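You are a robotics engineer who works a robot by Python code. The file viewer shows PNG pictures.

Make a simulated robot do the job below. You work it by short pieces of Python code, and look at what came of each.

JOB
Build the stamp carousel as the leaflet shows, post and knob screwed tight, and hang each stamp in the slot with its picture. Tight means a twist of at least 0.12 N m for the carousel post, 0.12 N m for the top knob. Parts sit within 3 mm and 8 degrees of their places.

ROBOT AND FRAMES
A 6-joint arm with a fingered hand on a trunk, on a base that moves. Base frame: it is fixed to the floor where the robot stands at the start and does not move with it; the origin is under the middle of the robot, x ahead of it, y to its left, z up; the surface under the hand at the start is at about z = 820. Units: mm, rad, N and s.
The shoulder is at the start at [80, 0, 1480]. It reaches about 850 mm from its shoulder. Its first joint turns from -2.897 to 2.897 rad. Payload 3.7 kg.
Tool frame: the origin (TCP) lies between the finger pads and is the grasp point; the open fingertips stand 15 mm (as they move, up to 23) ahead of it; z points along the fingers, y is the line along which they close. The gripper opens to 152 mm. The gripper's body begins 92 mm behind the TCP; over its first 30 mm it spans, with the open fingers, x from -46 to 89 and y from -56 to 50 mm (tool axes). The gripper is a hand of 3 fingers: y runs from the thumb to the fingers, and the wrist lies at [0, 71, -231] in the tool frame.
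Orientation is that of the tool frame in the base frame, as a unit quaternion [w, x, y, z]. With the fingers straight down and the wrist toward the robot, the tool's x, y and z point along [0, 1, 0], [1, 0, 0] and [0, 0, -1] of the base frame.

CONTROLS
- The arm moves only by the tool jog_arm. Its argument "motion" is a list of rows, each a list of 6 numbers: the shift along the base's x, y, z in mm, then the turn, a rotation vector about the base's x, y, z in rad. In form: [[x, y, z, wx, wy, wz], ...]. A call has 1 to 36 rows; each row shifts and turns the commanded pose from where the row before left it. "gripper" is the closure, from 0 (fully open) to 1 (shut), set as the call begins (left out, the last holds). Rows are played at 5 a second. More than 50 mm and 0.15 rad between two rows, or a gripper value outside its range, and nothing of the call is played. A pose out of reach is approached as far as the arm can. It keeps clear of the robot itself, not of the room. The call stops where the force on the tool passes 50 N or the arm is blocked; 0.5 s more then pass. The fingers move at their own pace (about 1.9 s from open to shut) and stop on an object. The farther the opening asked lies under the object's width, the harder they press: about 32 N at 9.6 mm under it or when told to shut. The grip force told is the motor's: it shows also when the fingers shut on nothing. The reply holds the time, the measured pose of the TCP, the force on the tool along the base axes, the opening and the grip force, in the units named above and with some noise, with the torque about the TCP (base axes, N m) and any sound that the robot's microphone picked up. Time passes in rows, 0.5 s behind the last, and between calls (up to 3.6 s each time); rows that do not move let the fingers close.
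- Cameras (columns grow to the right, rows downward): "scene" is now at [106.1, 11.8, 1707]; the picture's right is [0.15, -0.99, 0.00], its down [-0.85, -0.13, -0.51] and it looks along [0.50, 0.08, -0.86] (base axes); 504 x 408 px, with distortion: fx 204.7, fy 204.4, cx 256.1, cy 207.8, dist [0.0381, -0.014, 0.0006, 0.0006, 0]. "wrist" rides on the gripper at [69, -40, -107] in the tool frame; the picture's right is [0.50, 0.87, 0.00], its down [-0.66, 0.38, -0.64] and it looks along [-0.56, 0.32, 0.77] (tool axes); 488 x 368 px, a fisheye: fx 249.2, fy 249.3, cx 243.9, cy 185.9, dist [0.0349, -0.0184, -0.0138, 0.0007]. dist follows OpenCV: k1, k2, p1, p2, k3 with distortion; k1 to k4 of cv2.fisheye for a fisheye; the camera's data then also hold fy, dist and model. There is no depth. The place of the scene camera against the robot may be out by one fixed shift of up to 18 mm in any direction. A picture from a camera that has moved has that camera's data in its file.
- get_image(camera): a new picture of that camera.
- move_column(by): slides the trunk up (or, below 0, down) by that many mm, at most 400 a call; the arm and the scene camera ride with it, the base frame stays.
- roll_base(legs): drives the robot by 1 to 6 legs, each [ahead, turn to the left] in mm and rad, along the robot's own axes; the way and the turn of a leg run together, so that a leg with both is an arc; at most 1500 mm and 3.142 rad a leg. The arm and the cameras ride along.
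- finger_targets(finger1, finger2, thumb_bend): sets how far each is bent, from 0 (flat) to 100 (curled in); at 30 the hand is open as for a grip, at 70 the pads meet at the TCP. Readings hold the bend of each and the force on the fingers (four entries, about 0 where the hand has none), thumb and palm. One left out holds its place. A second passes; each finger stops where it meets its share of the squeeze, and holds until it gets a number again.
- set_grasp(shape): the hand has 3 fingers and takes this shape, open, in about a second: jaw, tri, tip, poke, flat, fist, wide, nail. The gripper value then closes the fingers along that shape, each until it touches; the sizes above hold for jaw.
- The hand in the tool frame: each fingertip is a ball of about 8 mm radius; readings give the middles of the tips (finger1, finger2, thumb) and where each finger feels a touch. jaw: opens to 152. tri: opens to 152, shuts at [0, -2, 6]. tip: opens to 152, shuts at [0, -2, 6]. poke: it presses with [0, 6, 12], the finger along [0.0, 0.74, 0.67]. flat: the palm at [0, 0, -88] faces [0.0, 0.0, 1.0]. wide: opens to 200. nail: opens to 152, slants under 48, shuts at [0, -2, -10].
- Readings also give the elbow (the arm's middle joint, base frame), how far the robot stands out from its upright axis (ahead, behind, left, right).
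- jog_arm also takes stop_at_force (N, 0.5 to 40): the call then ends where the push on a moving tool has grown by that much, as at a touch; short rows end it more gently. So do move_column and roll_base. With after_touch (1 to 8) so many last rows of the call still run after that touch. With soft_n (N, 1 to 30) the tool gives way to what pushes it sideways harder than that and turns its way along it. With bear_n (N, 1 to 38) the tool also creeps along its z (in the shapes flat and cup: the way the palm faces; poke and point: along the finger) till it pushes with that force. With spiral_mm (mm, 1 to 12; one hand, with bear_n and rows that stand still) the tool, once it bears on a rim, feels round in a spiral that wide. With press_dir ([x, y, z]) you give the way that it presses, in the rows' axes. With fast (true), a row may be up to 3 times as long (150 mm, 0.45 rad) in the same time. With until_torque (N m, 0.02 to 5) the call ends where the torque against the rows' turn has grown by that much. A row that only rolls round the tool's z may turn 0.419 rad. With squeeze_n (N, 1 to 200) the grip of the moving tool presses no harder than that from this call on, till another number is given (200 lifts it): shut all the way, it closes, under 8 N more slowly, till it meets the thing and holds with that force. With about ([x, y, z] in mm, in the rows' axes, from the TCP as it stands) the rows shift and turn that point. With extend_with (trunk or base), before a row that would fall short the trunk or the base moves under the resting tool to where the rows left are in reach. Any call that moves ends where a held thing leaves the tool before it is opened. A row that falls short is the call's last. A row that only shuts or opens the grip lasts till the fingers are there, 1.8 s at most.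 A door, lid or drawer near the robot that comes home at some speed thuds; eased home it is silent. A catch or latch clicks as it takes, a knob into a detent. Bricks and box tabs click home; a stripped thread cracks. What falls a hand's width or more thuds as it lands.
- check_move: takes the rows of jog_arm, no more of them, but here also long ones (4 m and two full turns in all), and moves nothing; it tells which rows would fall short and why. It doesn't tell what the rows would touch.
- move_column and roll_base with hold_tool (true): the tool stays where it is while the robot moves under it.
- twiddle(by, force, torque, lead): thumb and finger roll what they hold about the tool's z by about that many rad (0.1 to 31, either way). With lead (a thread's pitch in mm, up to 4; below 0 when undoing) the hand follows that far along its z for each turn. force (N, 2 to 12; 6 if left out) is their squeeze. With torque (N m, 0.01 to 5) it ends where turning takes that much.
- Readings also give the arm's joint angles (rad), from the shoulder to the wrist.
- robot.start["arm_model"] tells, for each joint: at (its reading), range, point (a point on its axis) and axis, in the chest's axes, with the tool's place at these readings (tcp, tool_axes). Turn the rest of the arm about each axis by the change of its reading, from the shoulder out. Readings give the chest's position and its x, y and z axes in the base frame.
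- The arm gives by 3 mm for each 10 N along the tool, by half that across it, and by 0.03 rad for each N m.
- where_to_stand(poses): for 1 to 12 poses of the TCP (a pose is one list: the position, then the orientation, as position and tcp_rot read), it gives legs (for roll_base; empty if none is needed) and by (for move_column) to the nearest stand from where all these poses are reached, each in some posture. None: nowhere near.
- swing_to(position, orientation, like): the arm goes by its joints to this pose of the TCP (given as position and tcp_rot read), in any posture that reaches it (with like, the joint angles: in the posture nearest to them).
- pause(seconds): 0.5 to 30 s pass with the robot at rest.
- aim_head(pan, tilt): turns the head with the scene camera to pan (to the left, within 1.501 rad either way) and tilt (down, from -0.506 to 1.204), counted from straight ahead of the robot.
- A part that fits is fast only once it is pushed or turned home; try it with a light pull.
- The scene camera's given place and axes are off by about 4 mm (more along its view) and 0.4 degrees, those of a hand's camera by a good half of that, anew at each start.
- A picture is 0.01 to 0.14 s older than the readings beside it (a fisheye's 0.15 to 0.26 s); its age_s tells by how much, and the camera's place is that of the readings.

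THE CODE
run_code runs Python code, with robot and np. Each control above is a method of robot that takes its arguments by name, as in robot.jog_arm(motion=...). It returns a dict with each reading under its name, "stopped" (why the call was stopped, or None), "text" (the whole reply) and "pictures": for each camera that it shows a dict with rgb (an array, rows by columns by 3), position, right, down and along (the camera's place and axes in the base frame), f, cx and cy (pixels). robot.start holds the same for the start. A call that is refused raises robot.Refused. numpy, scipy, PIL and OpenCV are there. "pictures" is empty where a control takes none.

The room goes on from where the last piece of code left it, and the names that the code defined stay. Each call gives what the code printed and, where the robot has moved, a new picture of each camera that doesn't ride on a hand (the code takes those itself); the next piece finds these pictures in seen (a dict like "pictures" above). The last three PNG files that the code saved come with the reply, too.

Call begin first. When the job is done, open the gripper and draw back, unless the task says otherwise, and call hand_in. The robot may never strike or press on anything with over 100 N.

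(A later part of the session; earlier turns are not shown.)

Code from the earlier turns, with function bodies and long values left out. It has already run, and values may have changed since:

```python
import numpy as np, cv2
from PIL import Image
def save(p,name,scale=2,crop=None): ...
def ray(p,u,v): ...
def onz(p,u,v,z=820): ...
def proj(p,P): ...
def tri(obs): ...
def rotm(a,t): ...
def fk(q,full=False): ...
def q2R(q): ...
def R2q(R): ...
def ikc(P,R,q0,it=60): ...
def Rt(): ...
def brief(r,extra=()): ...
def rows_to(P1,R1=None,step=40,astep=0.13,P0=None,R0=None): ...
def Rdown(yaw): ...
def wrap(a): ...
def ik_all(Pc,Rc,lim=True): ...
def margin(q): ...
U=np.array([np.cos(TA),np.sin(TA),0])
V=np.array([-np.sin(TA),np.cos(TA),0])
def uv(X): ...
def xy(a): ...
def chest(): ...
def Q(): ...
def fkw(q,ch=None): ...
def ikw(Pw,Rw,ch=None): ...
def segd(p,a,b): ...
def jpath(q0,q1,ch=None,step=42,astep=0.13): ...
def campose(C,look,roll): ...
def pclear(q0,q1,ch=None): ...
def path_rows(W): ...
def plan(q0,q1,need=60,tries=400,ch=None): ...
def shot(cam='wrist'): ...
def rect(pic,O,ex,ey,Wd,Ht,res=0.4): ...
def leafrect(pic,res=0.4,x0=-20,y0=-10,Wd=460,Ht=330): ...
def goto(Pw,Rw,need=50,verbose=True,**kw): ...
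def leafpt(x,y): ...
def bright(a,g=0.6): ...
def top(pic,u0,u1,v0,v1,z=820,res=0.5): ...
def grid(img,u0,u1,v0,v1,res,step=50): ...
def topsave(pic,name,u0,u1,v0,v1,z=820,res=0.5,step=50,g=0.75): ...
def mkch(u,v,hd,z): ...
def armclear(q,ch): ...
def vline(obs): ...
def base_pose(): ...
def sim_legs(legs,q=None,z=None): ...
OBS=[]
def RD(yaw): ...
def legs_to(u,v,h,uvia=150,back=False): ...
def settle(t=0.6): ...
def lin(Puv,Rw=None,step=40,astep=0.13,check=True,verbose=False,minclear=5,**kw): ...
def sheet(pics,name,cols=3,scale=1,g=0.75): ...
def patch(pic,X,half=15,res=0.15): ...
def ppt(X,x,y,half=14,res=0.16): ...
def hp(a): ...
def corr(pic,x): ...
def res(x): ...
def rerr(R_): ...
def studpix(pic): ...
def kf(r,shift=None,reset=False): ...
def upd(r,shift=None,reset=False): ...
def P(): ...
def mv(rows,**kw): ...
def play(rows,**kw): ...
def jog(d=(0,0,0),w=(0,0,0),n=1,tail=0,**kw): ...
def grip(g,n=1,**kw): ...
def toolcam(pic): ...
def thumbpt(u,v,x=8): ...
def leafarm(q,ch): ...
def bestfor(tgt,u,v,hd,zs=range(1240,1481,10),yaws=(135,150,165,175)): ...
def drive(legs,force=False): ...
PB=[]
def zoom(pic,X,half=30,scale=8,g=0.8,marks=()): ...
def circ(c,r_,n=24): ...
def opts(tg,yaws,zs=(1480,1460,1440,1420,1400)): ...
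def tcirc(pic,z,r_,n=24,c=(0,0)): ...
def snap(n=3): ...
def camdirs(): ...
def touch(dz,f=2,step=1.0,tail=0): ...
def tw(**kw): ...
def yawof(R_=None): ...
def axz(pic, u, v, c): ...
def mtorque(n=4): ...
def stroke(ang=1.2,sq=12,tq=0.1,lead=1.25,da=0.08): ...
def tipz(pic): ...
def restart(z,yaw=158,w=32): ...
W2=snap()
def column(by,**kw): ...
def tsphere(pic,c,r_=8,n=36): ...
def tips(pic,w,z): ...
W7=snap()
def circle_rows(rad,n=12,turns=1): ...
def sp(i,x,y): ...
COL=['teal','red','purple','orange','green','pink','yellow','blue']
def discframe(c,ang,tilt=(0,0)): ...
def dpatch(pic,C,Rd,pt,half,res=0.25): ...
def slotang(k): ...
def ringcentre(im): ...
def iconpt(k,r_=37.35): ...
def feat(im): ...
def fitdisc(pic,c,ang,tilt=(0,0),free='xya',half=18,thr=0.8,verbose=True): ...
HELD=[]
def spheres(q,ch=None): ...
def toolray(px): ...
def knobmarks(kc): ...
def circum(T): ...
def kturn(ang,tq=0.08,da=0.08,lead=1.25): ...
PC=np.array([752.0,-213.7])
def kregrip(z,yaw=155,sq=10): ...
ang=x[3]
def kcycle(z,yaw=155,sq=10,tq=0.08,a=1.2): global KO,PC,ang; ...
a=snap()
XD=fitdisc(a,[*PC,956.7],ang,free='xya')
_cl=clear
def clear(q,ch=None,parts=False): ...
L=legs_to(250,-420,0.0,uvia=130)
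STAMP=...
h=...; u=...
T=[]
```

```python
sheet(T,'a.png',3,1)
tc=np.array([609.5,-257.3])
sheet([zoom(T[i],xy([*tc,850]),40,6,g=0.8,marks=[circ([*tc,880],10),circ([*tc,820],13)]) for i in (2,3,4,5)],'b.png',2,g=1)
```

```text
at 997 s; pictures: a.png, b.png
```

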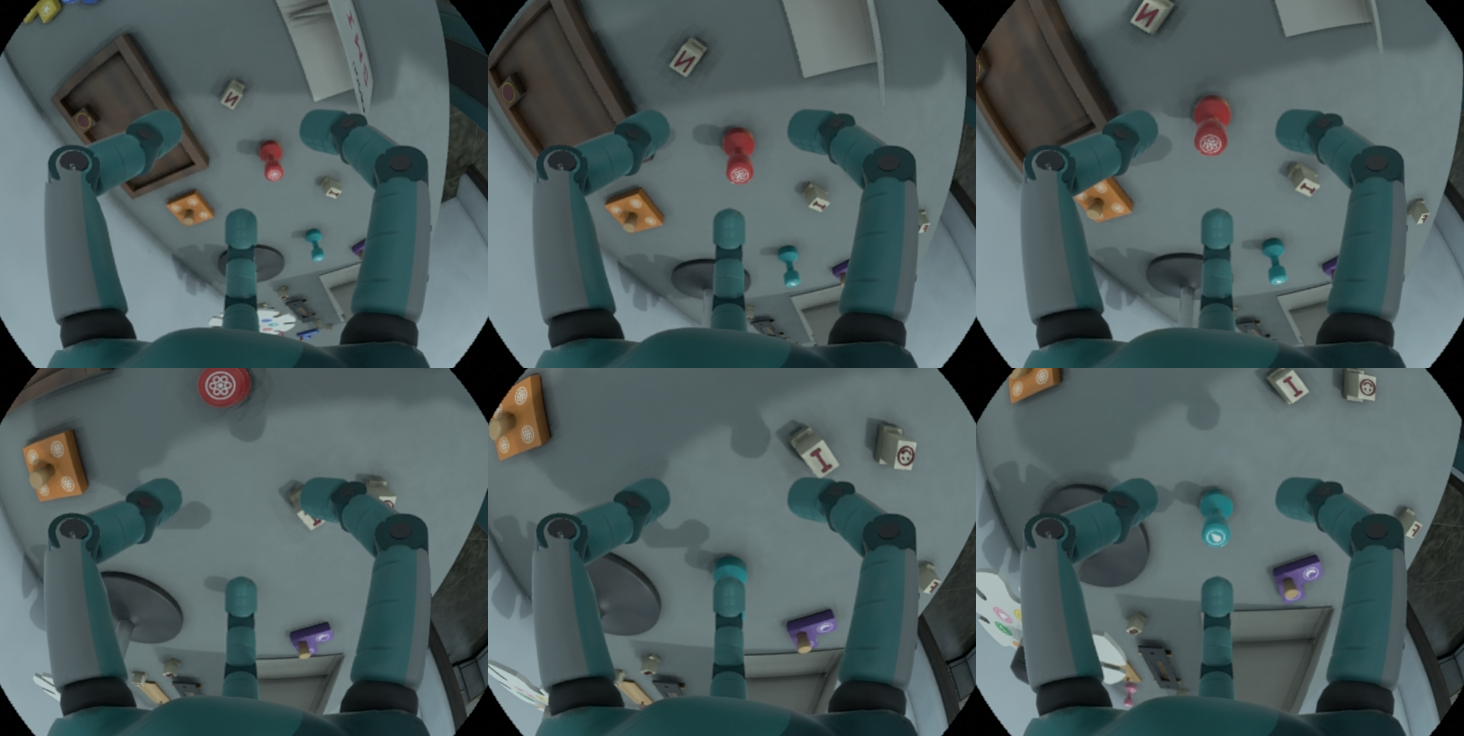

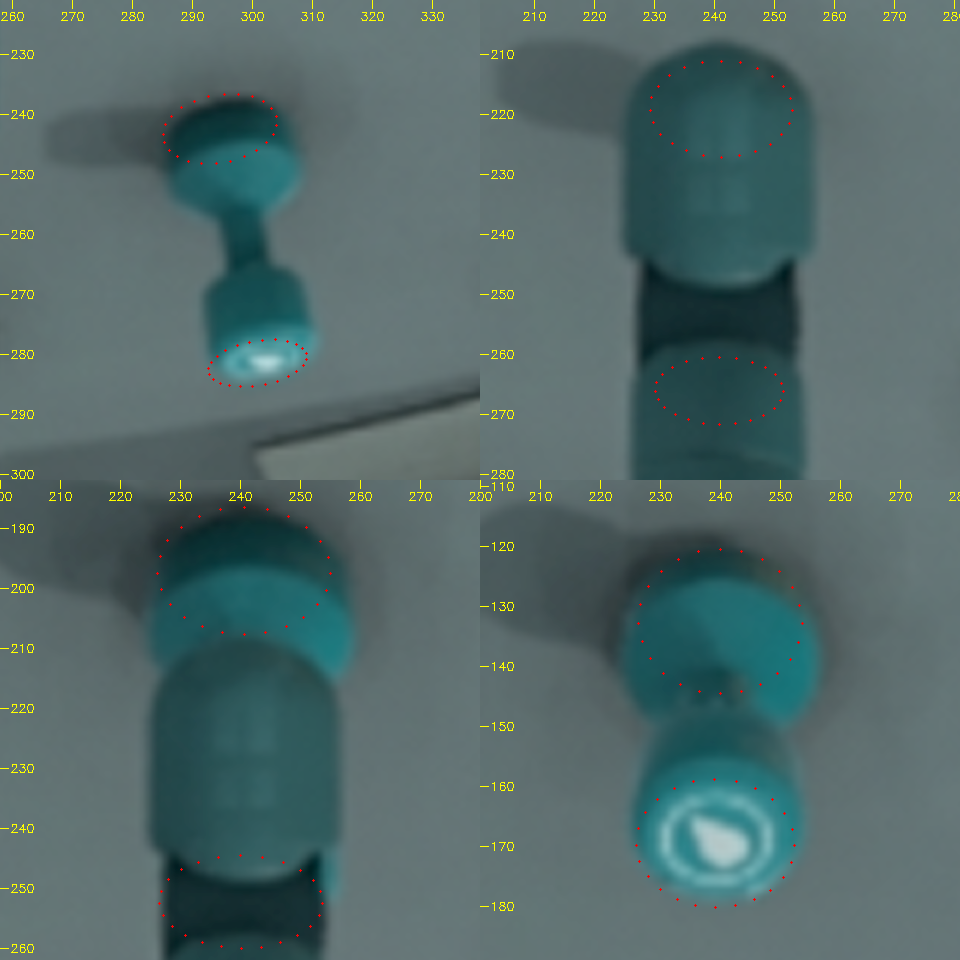

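```python
Xr,e=tri([(T[0],274,173.5),(T[1],739-488,174),(T[2],1210-976,143),(T[3],219,18)]);print('red top',uv(Xr),e)
Xt,e=tri([(T[2],301.3,281),(T[5],239.3,168.5),(T[1],793-488,283)]);print('teal top',uv(Xt),e)
PROF=[(0,14),(12,14.3),(20,4.5),(36,4.5),(42,11),(56,11),(60,8)]
def prof(c,z0=820): return [circ([c[0],c[1],z0+h_],r_,28) for h_,r_ in PROF]
rc=uv(Xr)[:2];tc=uv(Xt)[:2]
ims=[]
for m in (0,1):
    ims+=[zoom(T[2],xy([*tc,850]),32,8,g=0.7,marks=prof(tc) if m else ()),zoom(T[1],xy([*rc,850]),32,8,g=0.7,marks=prof(rc) if m else ()),zoom(W7,(314,293),32,8,g=0.7)]
sheet(ims,'b.png',3,g=1)
```

```text
red top [ 618.864 -455.785  874.96 ] [array([-0.7,  0.5]), array([-0. , -0.4]), array([-0.5, -0.1]), array([2.6, 0.4])]
teal top [ 608.599 -257.505  878.729] [array([ 0.1, -0.5]), array([1.1, 0.1]), array([-0.7,  0.5])]
at 997 s; pictures: b.png
```

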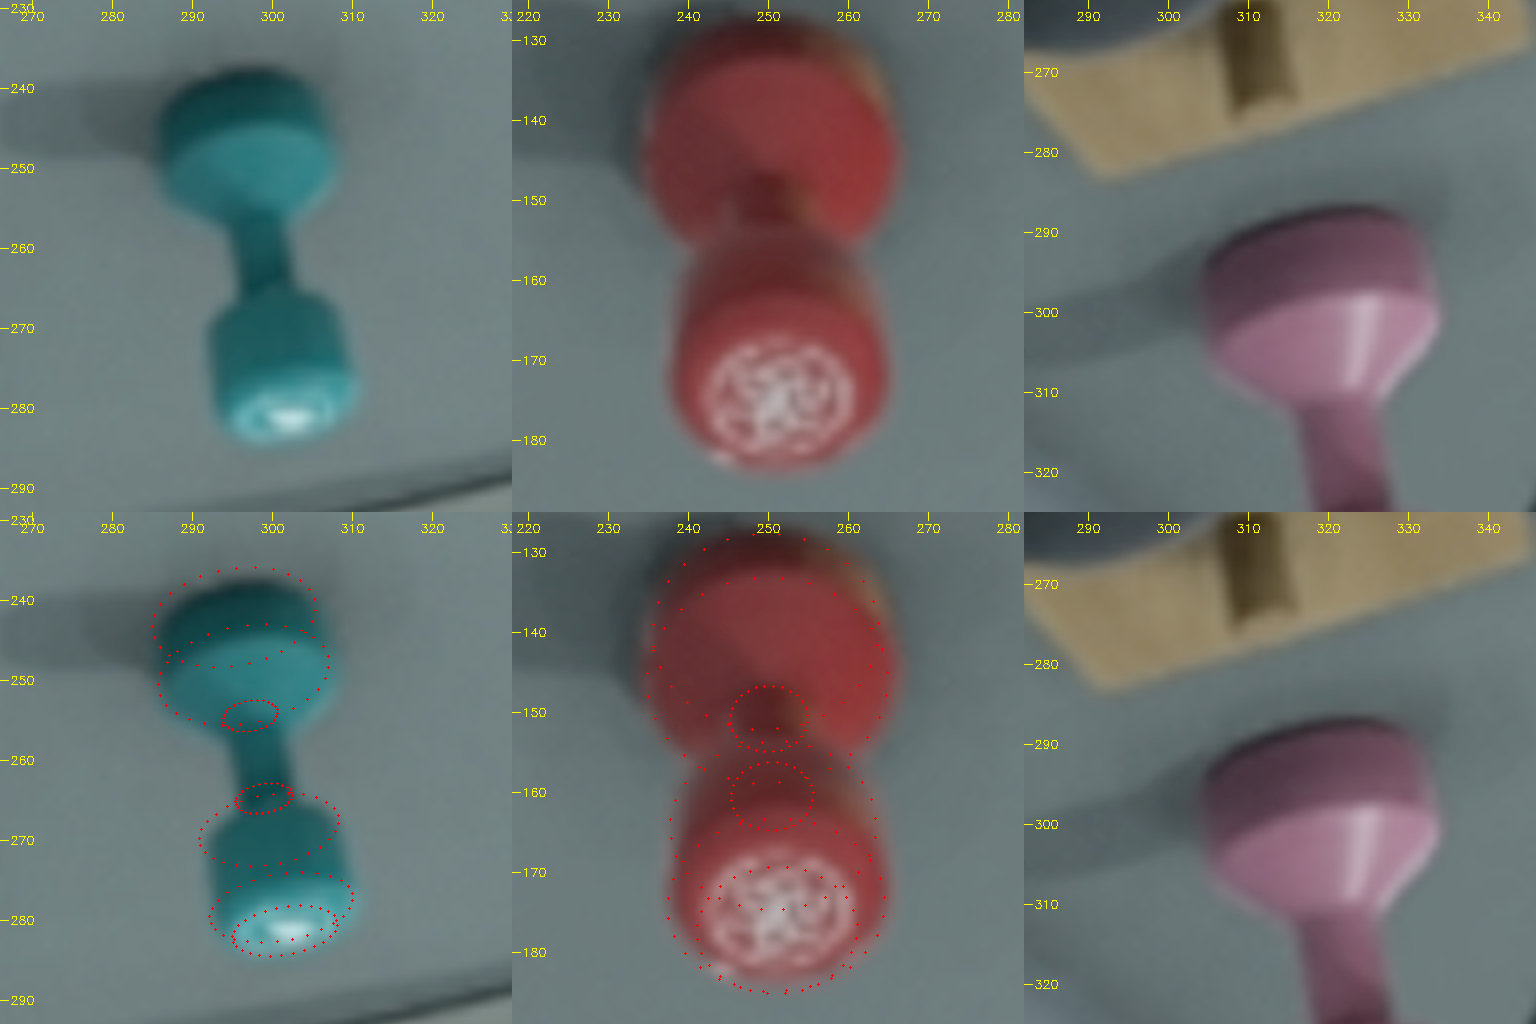

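```python
Xp,e=tri([(PB[4],233.8,171.3),(PB[5],260.3,186),(PB[7],214.2,158.8),(PB[8],213.2,171.3),(W2,416/2,628/2)]);print('pink top',uv(Xp),e)
pk=uv(onz(PB[8],213.2,171.3,879))[:2];print(pk)
PROF=[(0,14),(12,14.3),(22,5),(38,5),(42,11),(55,11),(59,8)]
sheet([zoom(a,xy([*pk,852]),36,8,g=0.7,marks=prof(pk) if m else ()) for m in (0,1) for a in (W7,W2)],'b.png',2,g=1)
```

```text
pink top [830.42  229.153 883.814] [array([15.4,  0.2]), array([-5.5,  0.6]), array([-2.4, -2.8]), array([-2.5, -1.9]), array([-5.5,  2.4])]
[827.6   234.617]
at 997 s; pictures: b.png
```

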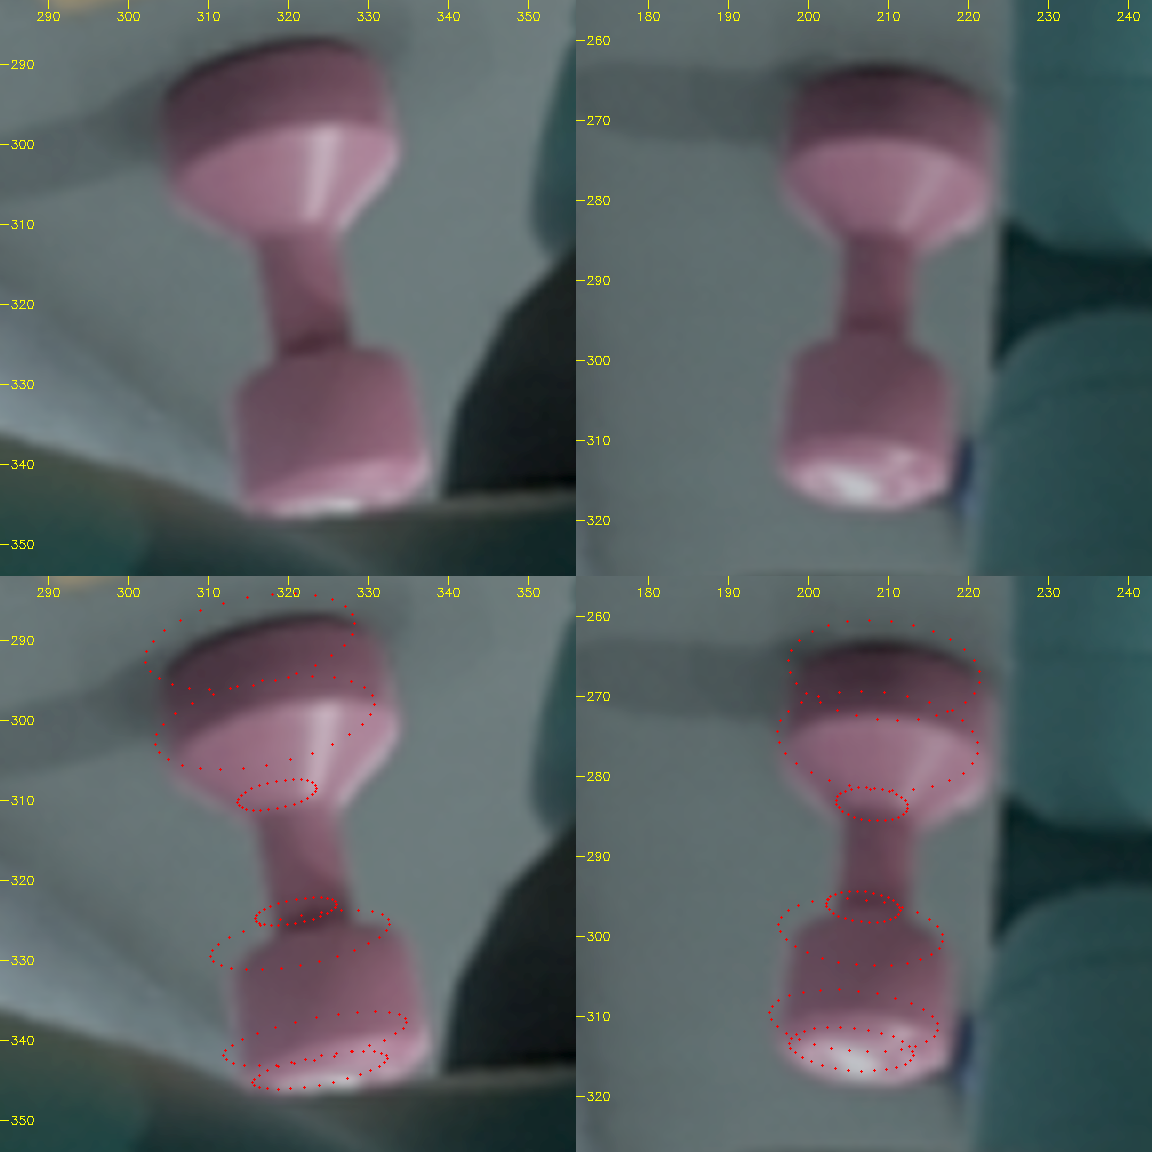

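```python
def findtop(pic,g,z=879,half=16,res=0.2):
    im=rect(pic,xy([g[0]+half,g[1]+half,z]),-V,-U,2*half,2*half,res).astype(np.float32)+3
    wv=np.log(im.min(2)).astype(np.float32);wv=cv2.GaussianBlur(wv,(0,0),1)
    n=int(9/res);yy,xx=np.mgrid[-n:n+1,-n:n+1];rr=np.hypot(xx,yy)*res;best=None
    for R0 in (6.5,6.75,7.0,7.25):
        k=np.exp(-((rr-R0)/0.5)**2);k/=k.sum();a=np.exp(-((rr-R0-1.3)/0.4)**2);a/=a.sum();b=np.exp(-((rr-R0+1.2)/0.4)**2);b/=b.sum()
        m=cv2.filter2D(wv,-1,(k-0.6*a-0.4*b).astype(np.float32))[n:-n,n:-n];_,sc_,_,l=cv2.minMaxLoc(m)
        if best is None or sc_>best[0]: best=(sc_,l,R0)
    sc_,l,R0=best
    return np.array([g[0]+half-(l[1]+n)*res,g[1]+half-(l[0]+n)*res]),round(sc_,2),R0
for z in (877,879,881): print(z,findtop(T[5],tc,z),findtop(T[1],rc,z),findtop(T[2],rc,z),findtop(T[3],rc,z))
grip(1-36/152)
GO=np.array([-0.3,1.2,0])
def over(c,z,yaw,off=GO,**kw): return lin(np.r_[c[:2],z]-uv(RD(yaw)@off),RD(yaw),**kw)
over(tc,905,145,minclear=8);settle();a=snap();c1=findtop(a,tc);print(c1,Q(),clear(Q(),parts=True))
sheet([zoom(a,xy([*tc,870]),36,8,g=0.7,marks=[circ([*c1[0],879],c1[2])])],'b.png',1,g=1)
```

```text
877 (array([ 609.399, -256.105]), 0.4, 6.75) (array([ 618.464, -456.185]), 0.25, 6.75) (array([ 618.264, -456.185]), 0.4, 6.75) (array([ 619.464, -456.585]), 0.77, 6.75)
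879 (array([ 609.399, -257.505]), 0.4, 6.5) (array([ 618.064, -457.585]), 0.25, 6.75) (array([ 617.864, -457.185]), 0.4, 6.75) (array([ 619.264, -456.585]), 0.76, 6.75)
881 (array([ 609.199, -258.905]), 0.41, 6.5) (array([ 617.664, -459.185]), 0.25, 6.75) (array([ 617.264, -458.385]), 0.4, 6.5) (array([ 619.064, -456.585]), 0.75, 6.5)
(array([ 608.599, -256.905]), 0.57, 6.5) [-0.733  0.     0.     1.716 -0.679 -1.545 -1.836] {'back': 232.7, 'side': 582.0, 'table': 70.9, 'leaf': 79.7, 'self': 69.9, 'o0': 87.4, 'o1': 29.4, 'o2': 183.6}
at 1000 s; pictures: scene, b.png
```

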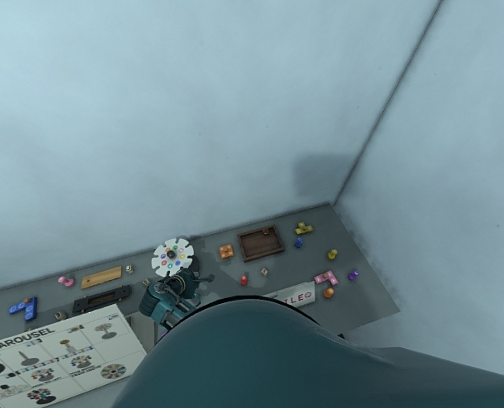

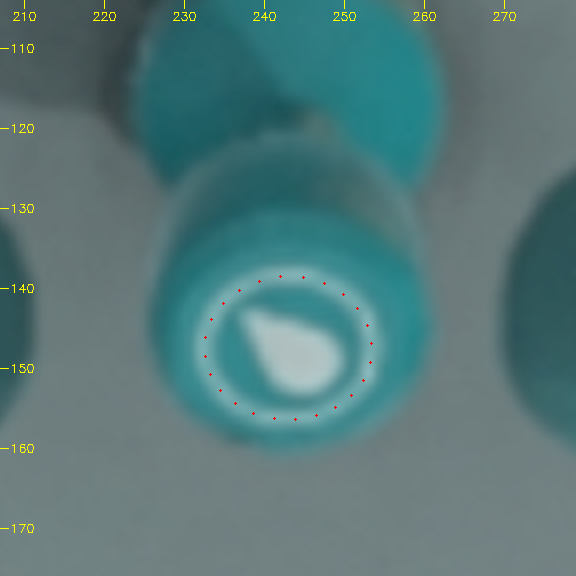

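```python
ZT=878.0
def relstamp(pic,z):
    c,sc_,R0=findtop(pic,uv(pic['P'])[:2],z,half=15);return c,sc_,pic['R'].T@(xy([*c,z])-pic['P'])
def pick(name,yaw,sq=8):
    c=np.array(STAMP[name],float);ims=[]
    a=snap();c,sc_,_=findtop(a,c,ZT,half=20);print('seen',c,sc_);assert sc_>0.2
    over(c,896,yaw,minclear=5,step=15);settle();a=snap();c2,sc_,_=findtop(a,c,ZT);print('near',c2,sc_);assert sc_>0.2 and np.linalg.norm(c2-c)<3.5
    r=over(c2,875.5,yaw,minclear=5,step=6,stop_at_force=2.5);assert not r['stopped'];settle()
    for it in range(3):
        a=snap();c3,sc_,rel=relstamp(a,ZT);print('around',c3,sc_,'rel',rel);assert sc_>0.2
        d=uv(Rt()@(rel-GO));d[2]=0
        if np.linalg.norm(d)<0.7 or it==2: break
        jog(d);settle()
    ims.append(a)
    r=grip(1.0,4,squeeze_n=4);r=grip(1.0,2,squeeze_n=sq);b=snap();ims.append(b);z0=uv(P())[2]
    print('closed',relstamp(b,ZT),r['grip_width'],r['finger forces'],circum(r['fingertips']))
    r=jog([0,0,20],n=4,tail=2);b=snap();ims.append(b);rel=relstamp(b,ZT+uv(P())[2]-z0);print('lifted',rel,r['finger forces'],r['mean force'] if 'mean force' in r else '')
    sheet([zoom(x,(241,155),50,5,g=0.7) for x in ims],'a.png',3,g=1)
    return z0-ZT,ims
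STAMP['teal']=tuple(c1[0])
GZ,PI=pick('teal',145)
```

```text
seen [ 608.599 -256.505] 0.56
near [ 608.599 -256.305] 0.61
around [ 608.75  -256.827] 0.74 rel [ 0.727  0.717 -2.903]
around [ 608.62  -256.378] 0.73 rel [-0.486  1.07  -2.861]
closed (array([ 610.82 , -254.978]), 0.76, array([-2.892,  0.064, -2.856])) 20.6 [6.7, 6.8, 0.1, 0.0, 6.9, 0.0] (array([-0.612, -0.698]), np.float64(17.0096977311961))
lifted (array([ 610.863, -254.929]), 0.75, array([-2.732, -0.044, -2.853])) [6.7, 6.8, 0.0, 0.0, 6.8, 0.0] [-0.17, 0.11, -0.01]
at 1008 s; pictures: scene, a.png
```

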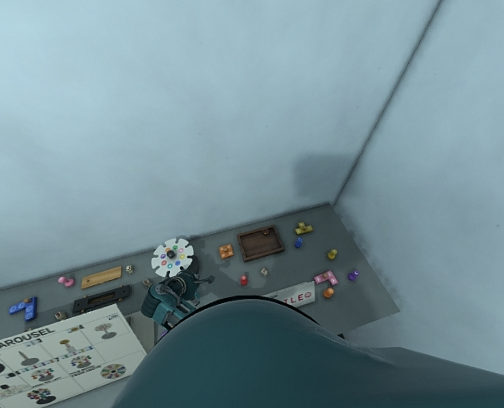

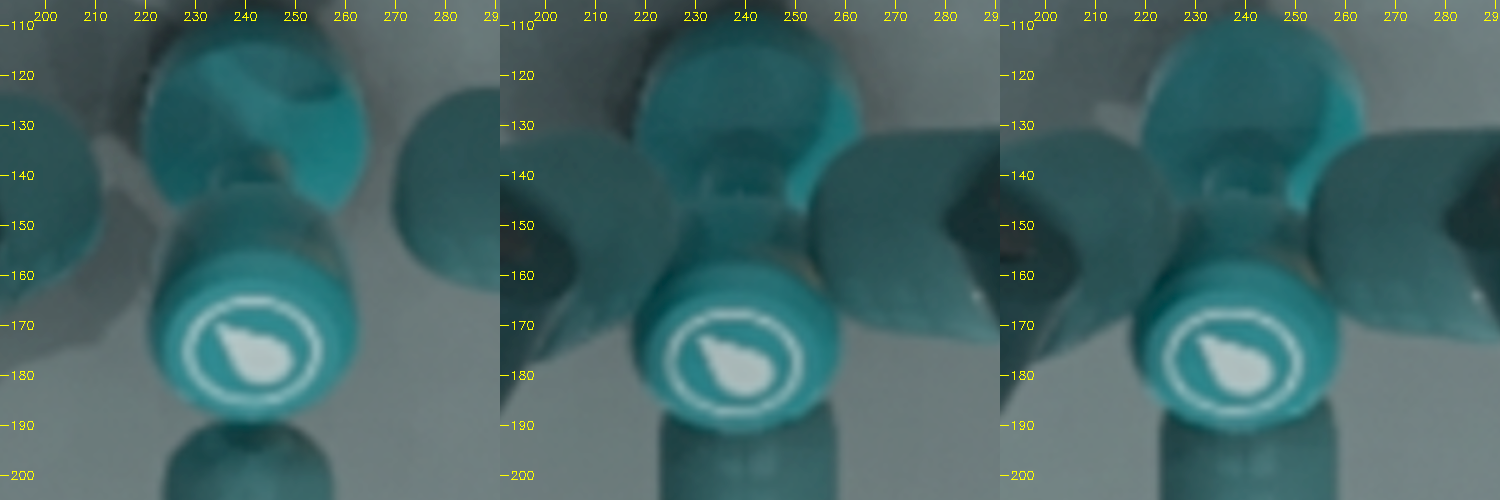

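```python
GO=np.array([-1.5,0.1,0])
PLATE=957.0
HELD[:]=[([0,0,47],15),([0,0,25],8)]
def slotdir(k,a=None):
    a=(XD[3] if a is None else a)+slotang(k);return np.array([np.cos(a),np.sin(a)])
def seedisc(pic,verbose=True,**kw):
    global XD,PC
    x=fitdisc(pic,[*PC,956.7],XD[3],free='xya',verbose=verbose,**kw)
    if x is not None: XD=x;PC=x[:2].copy()
    return x
def neckrel(pic,k,NO):
    n=uv(pic['P']+pic['R']@NO)[:2]-PC;d=slotdir(k)
    return n@d,n@np.array([-d[1],d[0]])
def slotmarks(k):
    d=slotdir(k);t=np.array([-d[1],d[0]])
    pts=[PC+d*r_+t*s_ for r_ in np.arange(62,75,2.) for s_ in(-6,6)]+[PC+d*(61.7-6*np.cos(a))+t*6*np.sin(a) for a in np.linspace(-1.4,1.4,9)]
    return xy(np.c_[pts,np.full(len(pts),PLATE)])
NO=np.array([-1.9,0.3,0]);k=0;yaw=145
ZE=PLATE+GZ+(58-33.5)   # TCP height with the plate's top at 33.5 mm of the stamp
print(ZE)
lin([605,-257,ZE],RD(yaw),minclear=8,step=25)
over(PC+slotdir(k)*104,ZE,yaw,NO,minclear=3,step=20);settle();a=snap();seedisc(a);print(neckrel(a,k,NO),Q())
im=bright(cv2.resize(a['rgb'],None,fx=2.5,fy=2.5,interpolation=cv2.INTER_CUBIC),0.8)
for m in proj(a,slotmarks(k)): cv2.circle(im,(int(m[0]*2.5+.75),int(m[1]*2.5+.75)),1,(255,0,0),-1)
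Image.fromarray(im).save('w.png')
```

```text
978.6354647395984
disc [ 753.21 -213.55  956.7 ] ang 161.8 tilt [0. 0.] icons [0, 4, 5, 6, 7] rms 0.20
(np.float64(104.73361996636713), np.float64(-0.29669062196458085)) [-0.806  0.269  0.     1.642 -0.698 -1.733 -1.906]
at 1012 s; pictures: scene, w.png
```

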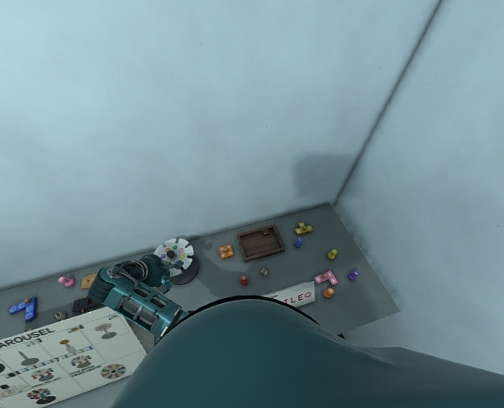

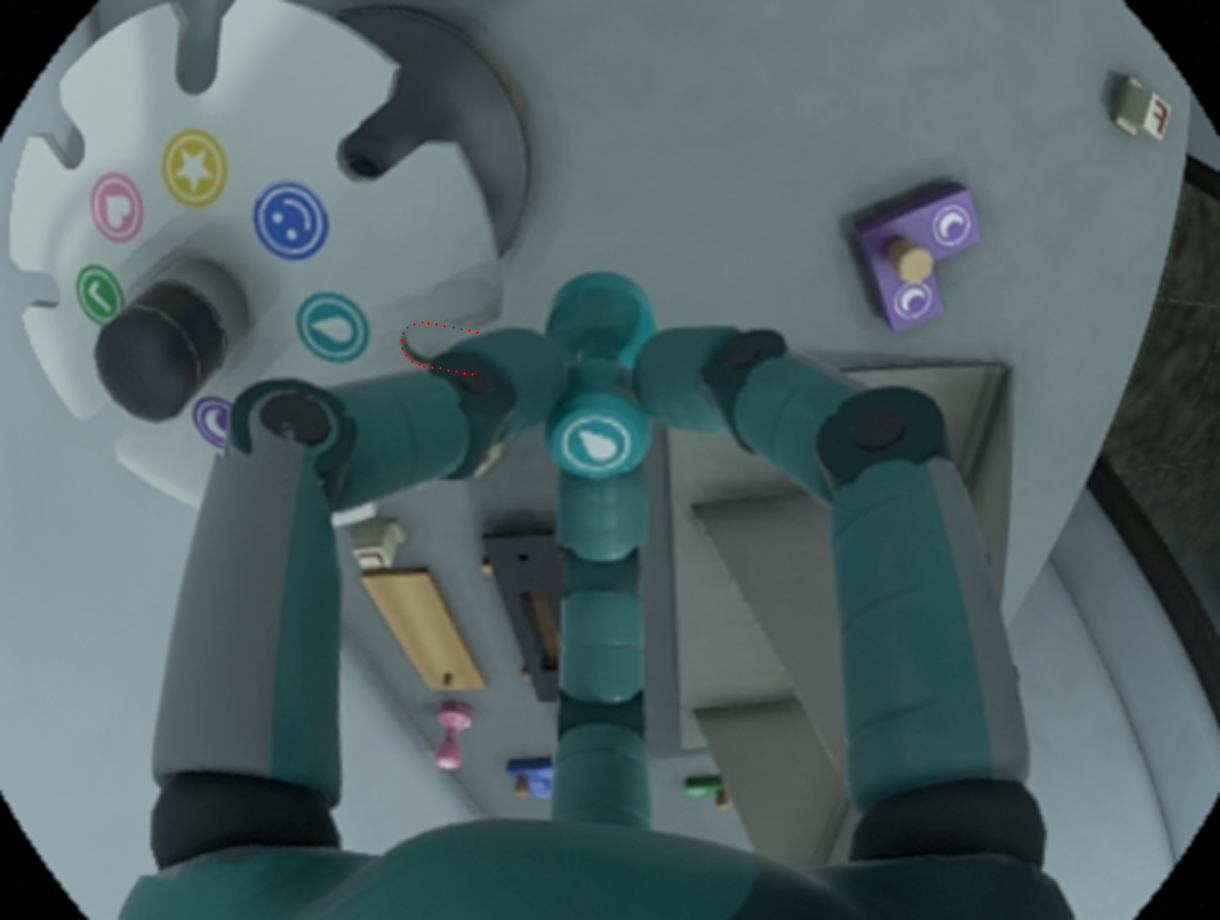

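```python
def slide(k,yaw,NO,ZE,rs=(88,76,68,61.3)):
    ims=[]
    for r_ in rs:
        r=over(PC+slotdir(k)*r_,ZE,yaw,NO,check=False,step=3,stop_at_force=2.5);r2=settle(0.6);a=snap();x=seedisc(a,False)
        print(r_,'neck r,t',np.round(neckrel(a,k,NO),1),'z %.1f'%uv(P())[2],'ang %.1f'%np.degrees(XD[3]),'PC',PC.round(1),'F',uv(r2['mean force']).round(1),'nofit' if x is None else '',r['stopped'] or '');ims.append(a)
        if r['stopped']: break
    return ims,r
yaw=133
over(PC+slotdir(k)*104,ZE,yaw,NO,minclear=3,step=20);settle();seedisc(snap())
ims,r=slide(k,yaw,NO,ZE)
sheet([zoom(x,(235,150),60,5,g=0.7,marks=[slotmarks(k)]) for x in ims],'a.png',2,g=1)
```

```text
disc [ 753.92 -213.83  956.7 ] ang 161.4 tilt [0. 0.] icons [4, 5, 6, 7] rms 0.14
88 neck r,t [87.9  0.4] z 978.5 ang 161.8 PC [ 754. -213.] F [-0.2 -0.2  0.4]  
76 neck r,t [75.  0.] z 978.0 ang 161.7 PC [ 753.2 -212.8] F [ 0.  -0.3 -0.2]  
68 neck r,t [68.9 -0.3] z 978.7 ang 161.8 PC [ 754.1 -213.2] F [-0.   0.3 -0.1]  
61.3 neck r,t [61.  -0.2] z 978.5 ang 162.0 PC [ 753.7 -213. ] F [ 0.1 -0.5 -0.4]
at 1021 s; pictures: scene, a.png
```

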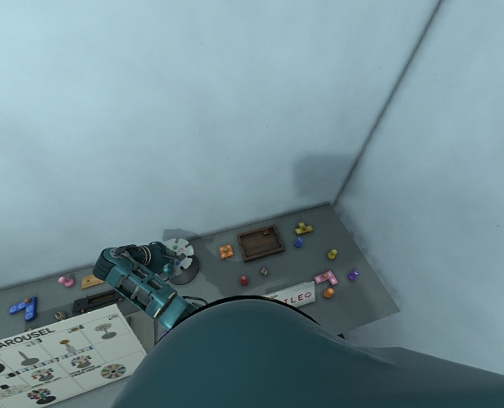

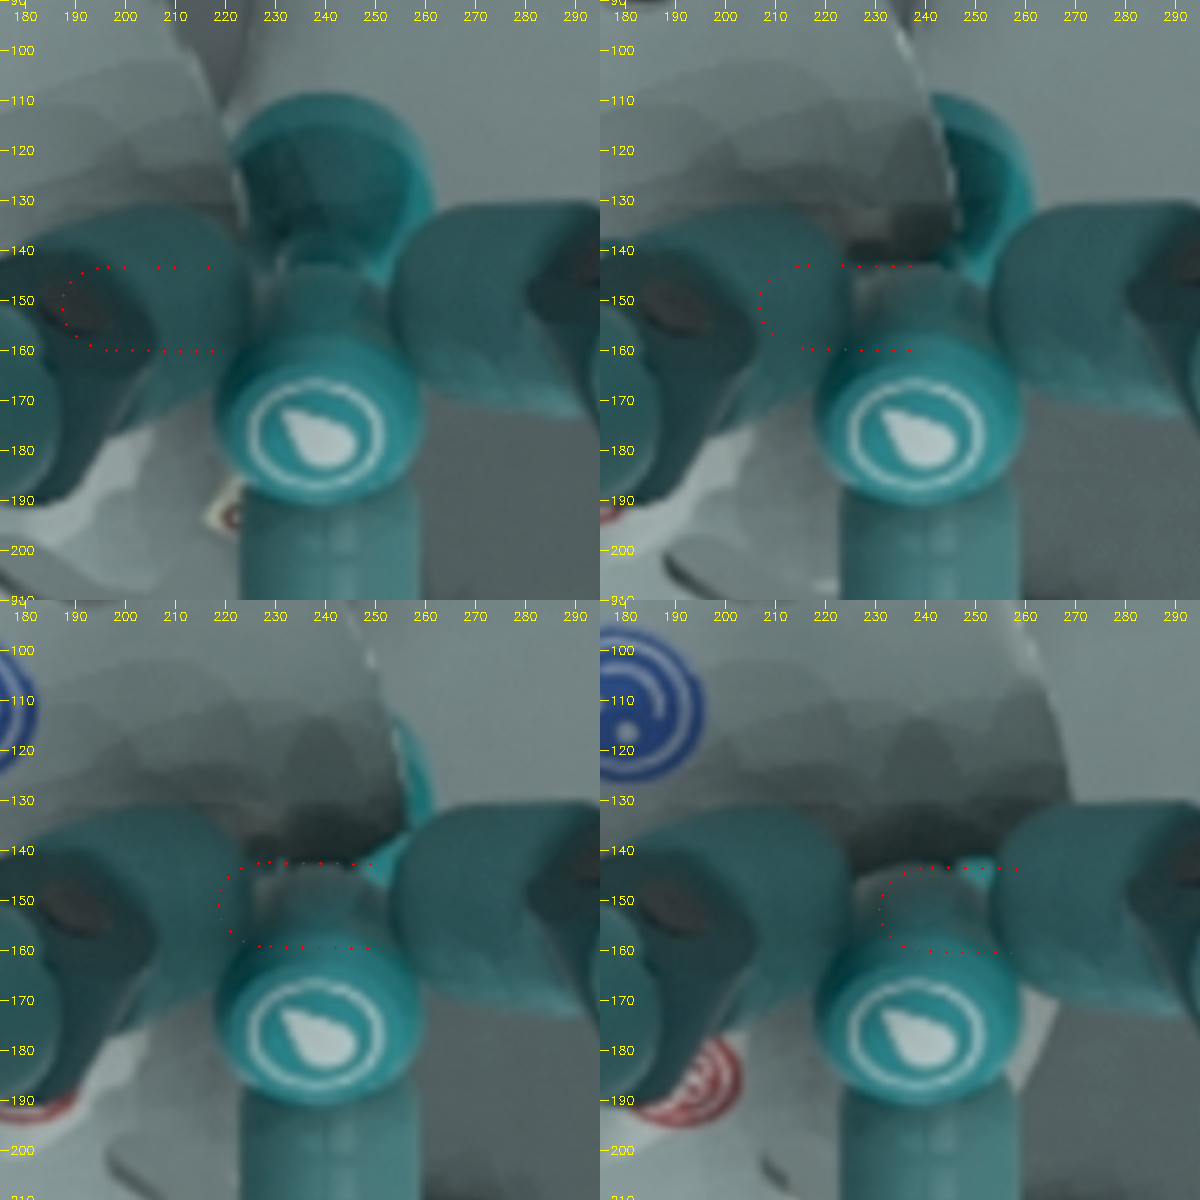

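```python
r=touch(-9,1.8,step=0.6);r2=settle(0.8);print(uv(P()),uv(r2['mean force']),r['stopped'],r2['finger forces'],r2.get('touch'))
a0=snap();seedisc(a0);print(neckrel(a0,k,NO))
grip(1-31/152,3);a1=snap();HELD[:]=[]
r=jog([0,0,36],n=6,stop_at_force=2.5);settle();a2=snap();seedisc(a2)
def checkhang(pic,k,zt=PLATE+18):
    g=PC+slotdir(k)*61.5;c,sc_,_=findtop(pic,g,zt,half=15);d=slotdir(k);n=c-PC
    return round(n@d,1),round(n@np.array([-d[1],d[0]]),1),sc_
print(checkhang(a1,k),checkhang(a2,k))
sheet([zoom(x,(235,150),60,4,g=0.7,marks=[slotmarks(k)]) for x in (a0,a1,a2)],'a.png',3,g=1)
```

```text
[ 694.765 -195.235  969.434] [-0.132  0.1    1.29 ] None [4.4, 6.1, 0.1, 0.1, 6.7, 0.0] [[8.9, 5.5, 6.0], [-11.5, 5.0, 5.5], [-0.9, -13.6, 7.0]]
disc [ 753.5  -212.92  956.7 ] ang 162.9 tilt [0. 0.] icons [4, 5, 6, 7] rms 1.11
(np.float64(60.5881861615959), np.float64(-1.178312755443473))
disc [ 752.91 -213.33  956.7 ] ang 162.2 tilt [0. 0.] icons [4, 5, 6, 7] rms 0.08
(np.float64(59.6), np.float64(1.9), 0.77) (np.float64(60.0), np.float64(1.4), 0.59)
at 1030 s; pictures: scene, a.png
```

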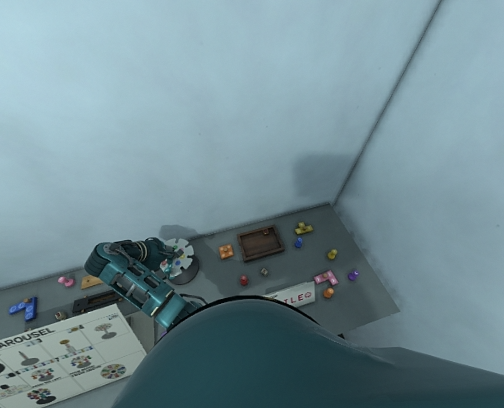

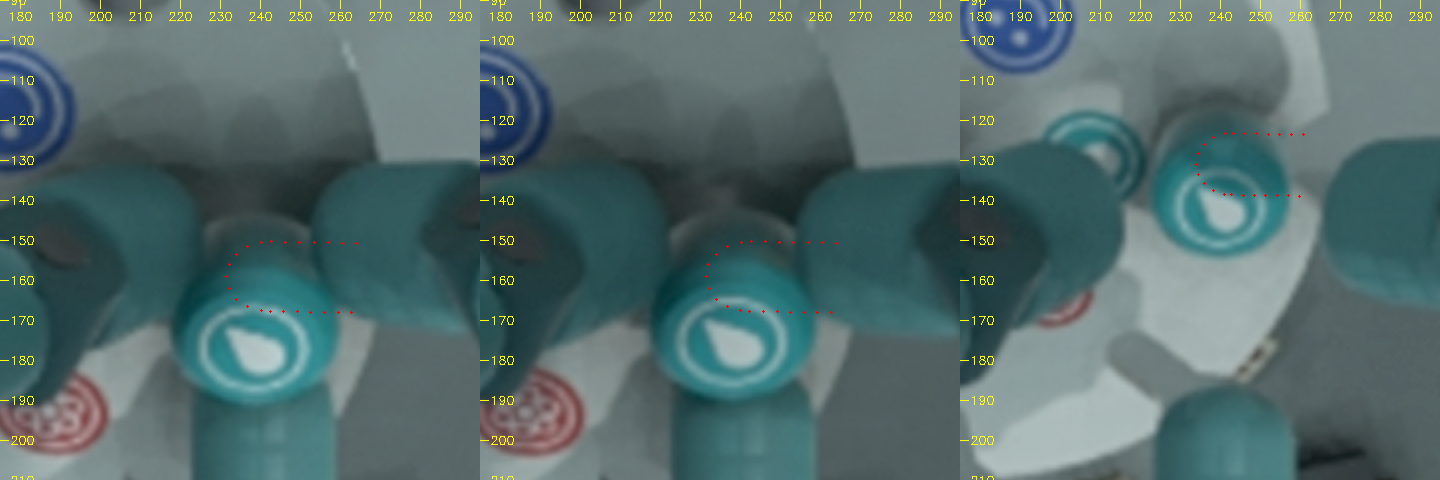

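```python
OBS[:]=[(*PC,14,996),(*PC,79,958),(505,-615,105,925),(*PC,73,975)]
H=[a2]
for tg,yaw in (([700,-215,1030],150),([730,-190,1030],125),([690,-290,1030],170),([740,-150,1020],150)):
    try: lin(tg,RD(yaw),minclear=8);settle();H.append(snap())
    except RuntimeError as e: print(e)
for a in H: x=fitdisc(a,[*PC,956.7],XD[3],free='all')
def tri_top(pics,k,z0=973):
    obs=[];rel=[]
    for a in pics:
        x=fitdisc(a,[*PC,956.7],XD[3],free='xya',verbose=False)
        if x is None: continue
        b=dict(a);b['position']=a['position']+xy(np.r_[PC-x[:2],0])
        c,sc_,_=findtop(b,PC+slotdir(k)*61.5,z0,half=15)
        if sc_>0.25: obs.append((b,*proj(b,xy([*c,z0]))))
    if len(obs)<2: return None
    X,e=tri(obs);X=uv(X);d=slotdir(k);n=X[:2]-PC
    return 'r %.1f t %.1f z %.1f'%(n@d,n@np.array([-d[1],d[0]]),X[2]),[x.tolist() for x in e]
print(tri_top(H,0))
sheet(H[1:],'a.png',2,1.6)
```

```text
disc [ 752.91 -213.33  956.7 ] ang 162.2 tilt [0. 0.] icons [4, 5, 6, 7] rms 0.00
disc [ 752.49 -213.21  956.74] ang 162.4 tilt [-0.007  0.005] icons [0, 4, 5, 6, 7] rms 0.00
disc [ 752.76 -213.37  955.75] ang 162.3 tilt [-0.01  -0.002] icons [0, 1, 4, 5, 6, 7] rms 0.08
disc [ 752.79 -211.93  955.79] ang 163.2 tilt [0.017 0.016] icons [1, 5] rms 0.00
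disc [ 752.88 -214.57  956.78] ang 162.6 tilt [0.    0.012] icons [0, 1, 2, 4] rms 0.10
('r 60.0 t 0.9 z 974.2', [[0.0, -0.1], [-0.1, -0.0], [0.2, 0.2], [0.0, -0.1]])
at 1038 s; pictures: scene, a.png
```

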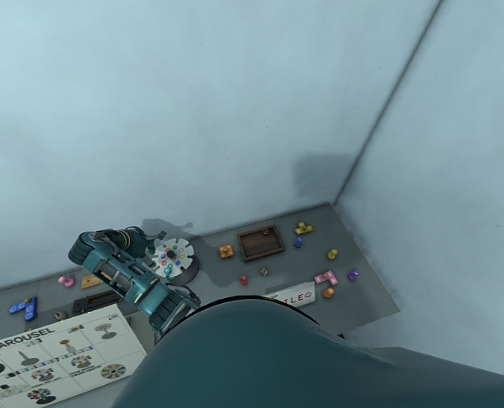

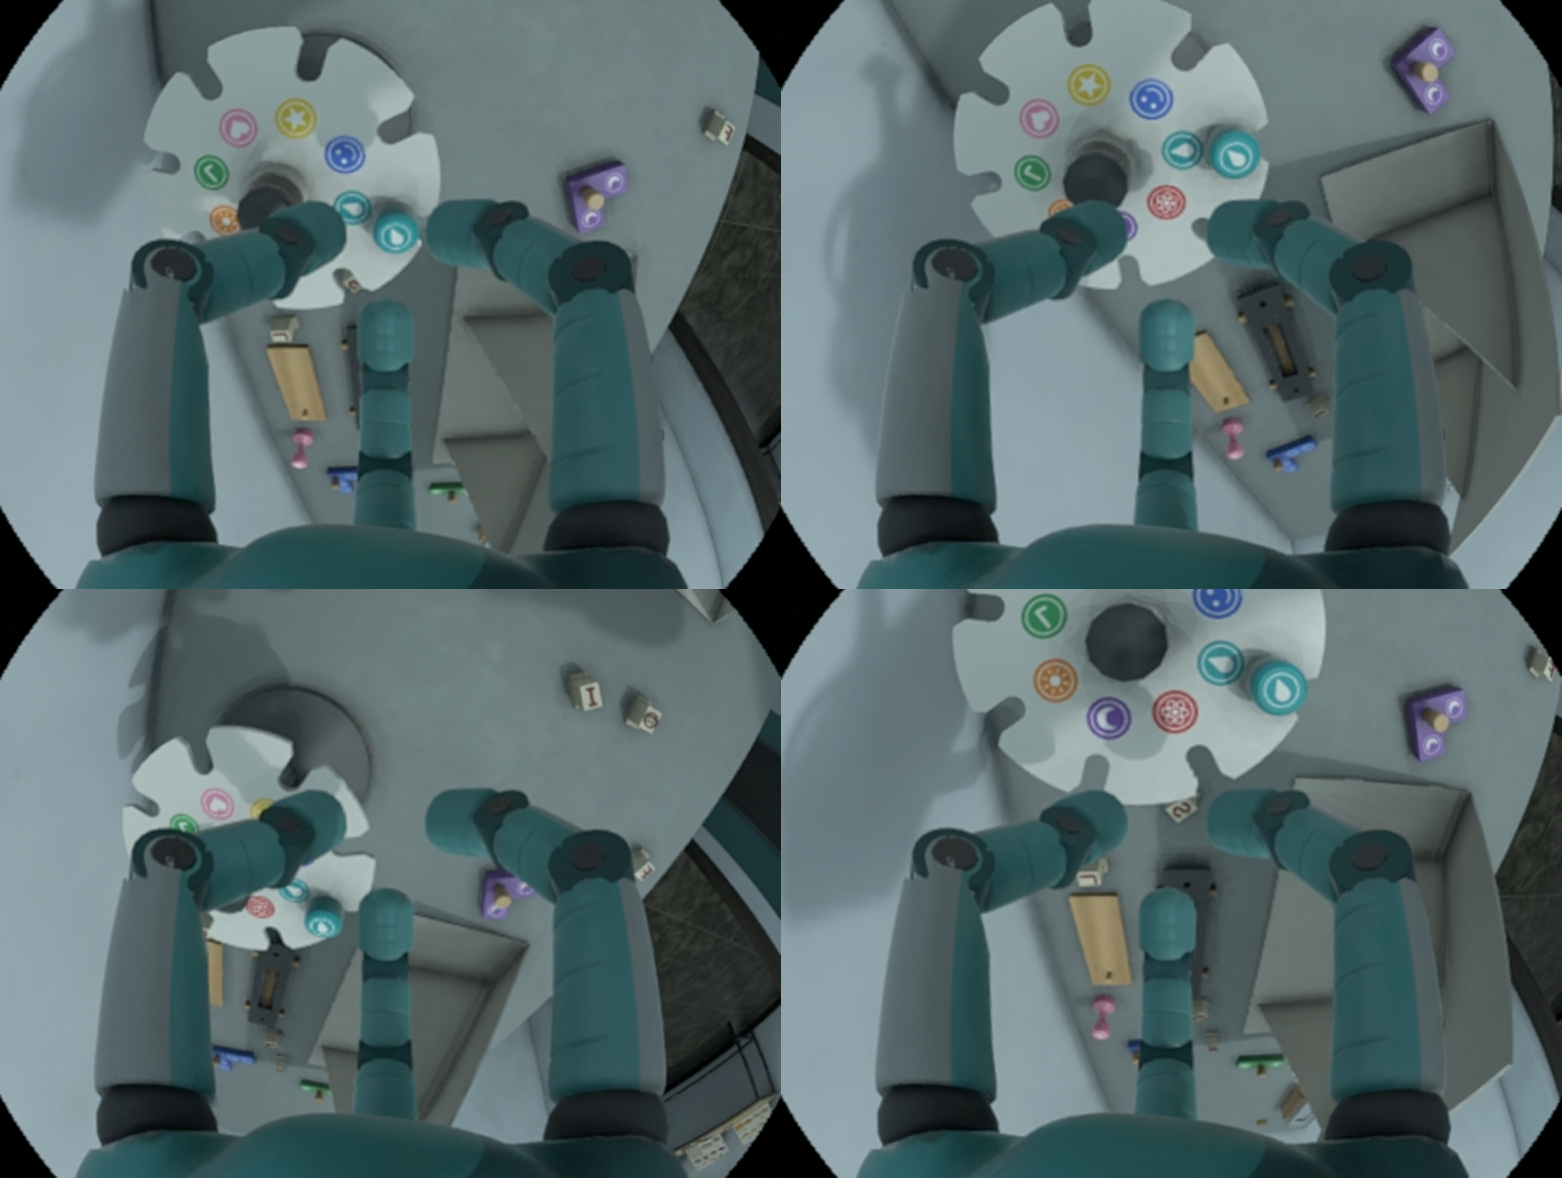

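```python
STAMP['red']=(618.8,-456.4)
lin([700,-300,1040],RD(145),minclear=8)
grip(1-36/152)
over(STAMP['red'],930,125,minclear=8);settle()
GZ,PI=pick('red',125)
```

```text
seen [ 617.  -456.8] 0.38
near [ 617.4 -457. ] 0.47
around [ 617.282 -457.463] 0.55 rel [ 0.31   0.946 -2.25 ]
around [ 617.786 -457.066] 0.54 rel [-2.     0.056 -1.72 ]
closed (array([ 616.796, -455.712]), 0.55, array([-1.99 ,  1.776, -1.576])) 18.7 [4.4, 5.5, 0.0, 0.0, 5.2, 0.0] (array([-1.107,  1.267]), np.float64(17.25135486874137))
lifted (array([ 617.015, -455.3  ]), 0.52, array([-2.547,  1.871, -1.578])) [4.5, 5.5, 0.0, 0.0, 5.2, 0.1] [-0.24, 0.2, 0.15]
at 1050 s; pictures: scene, a.png
```

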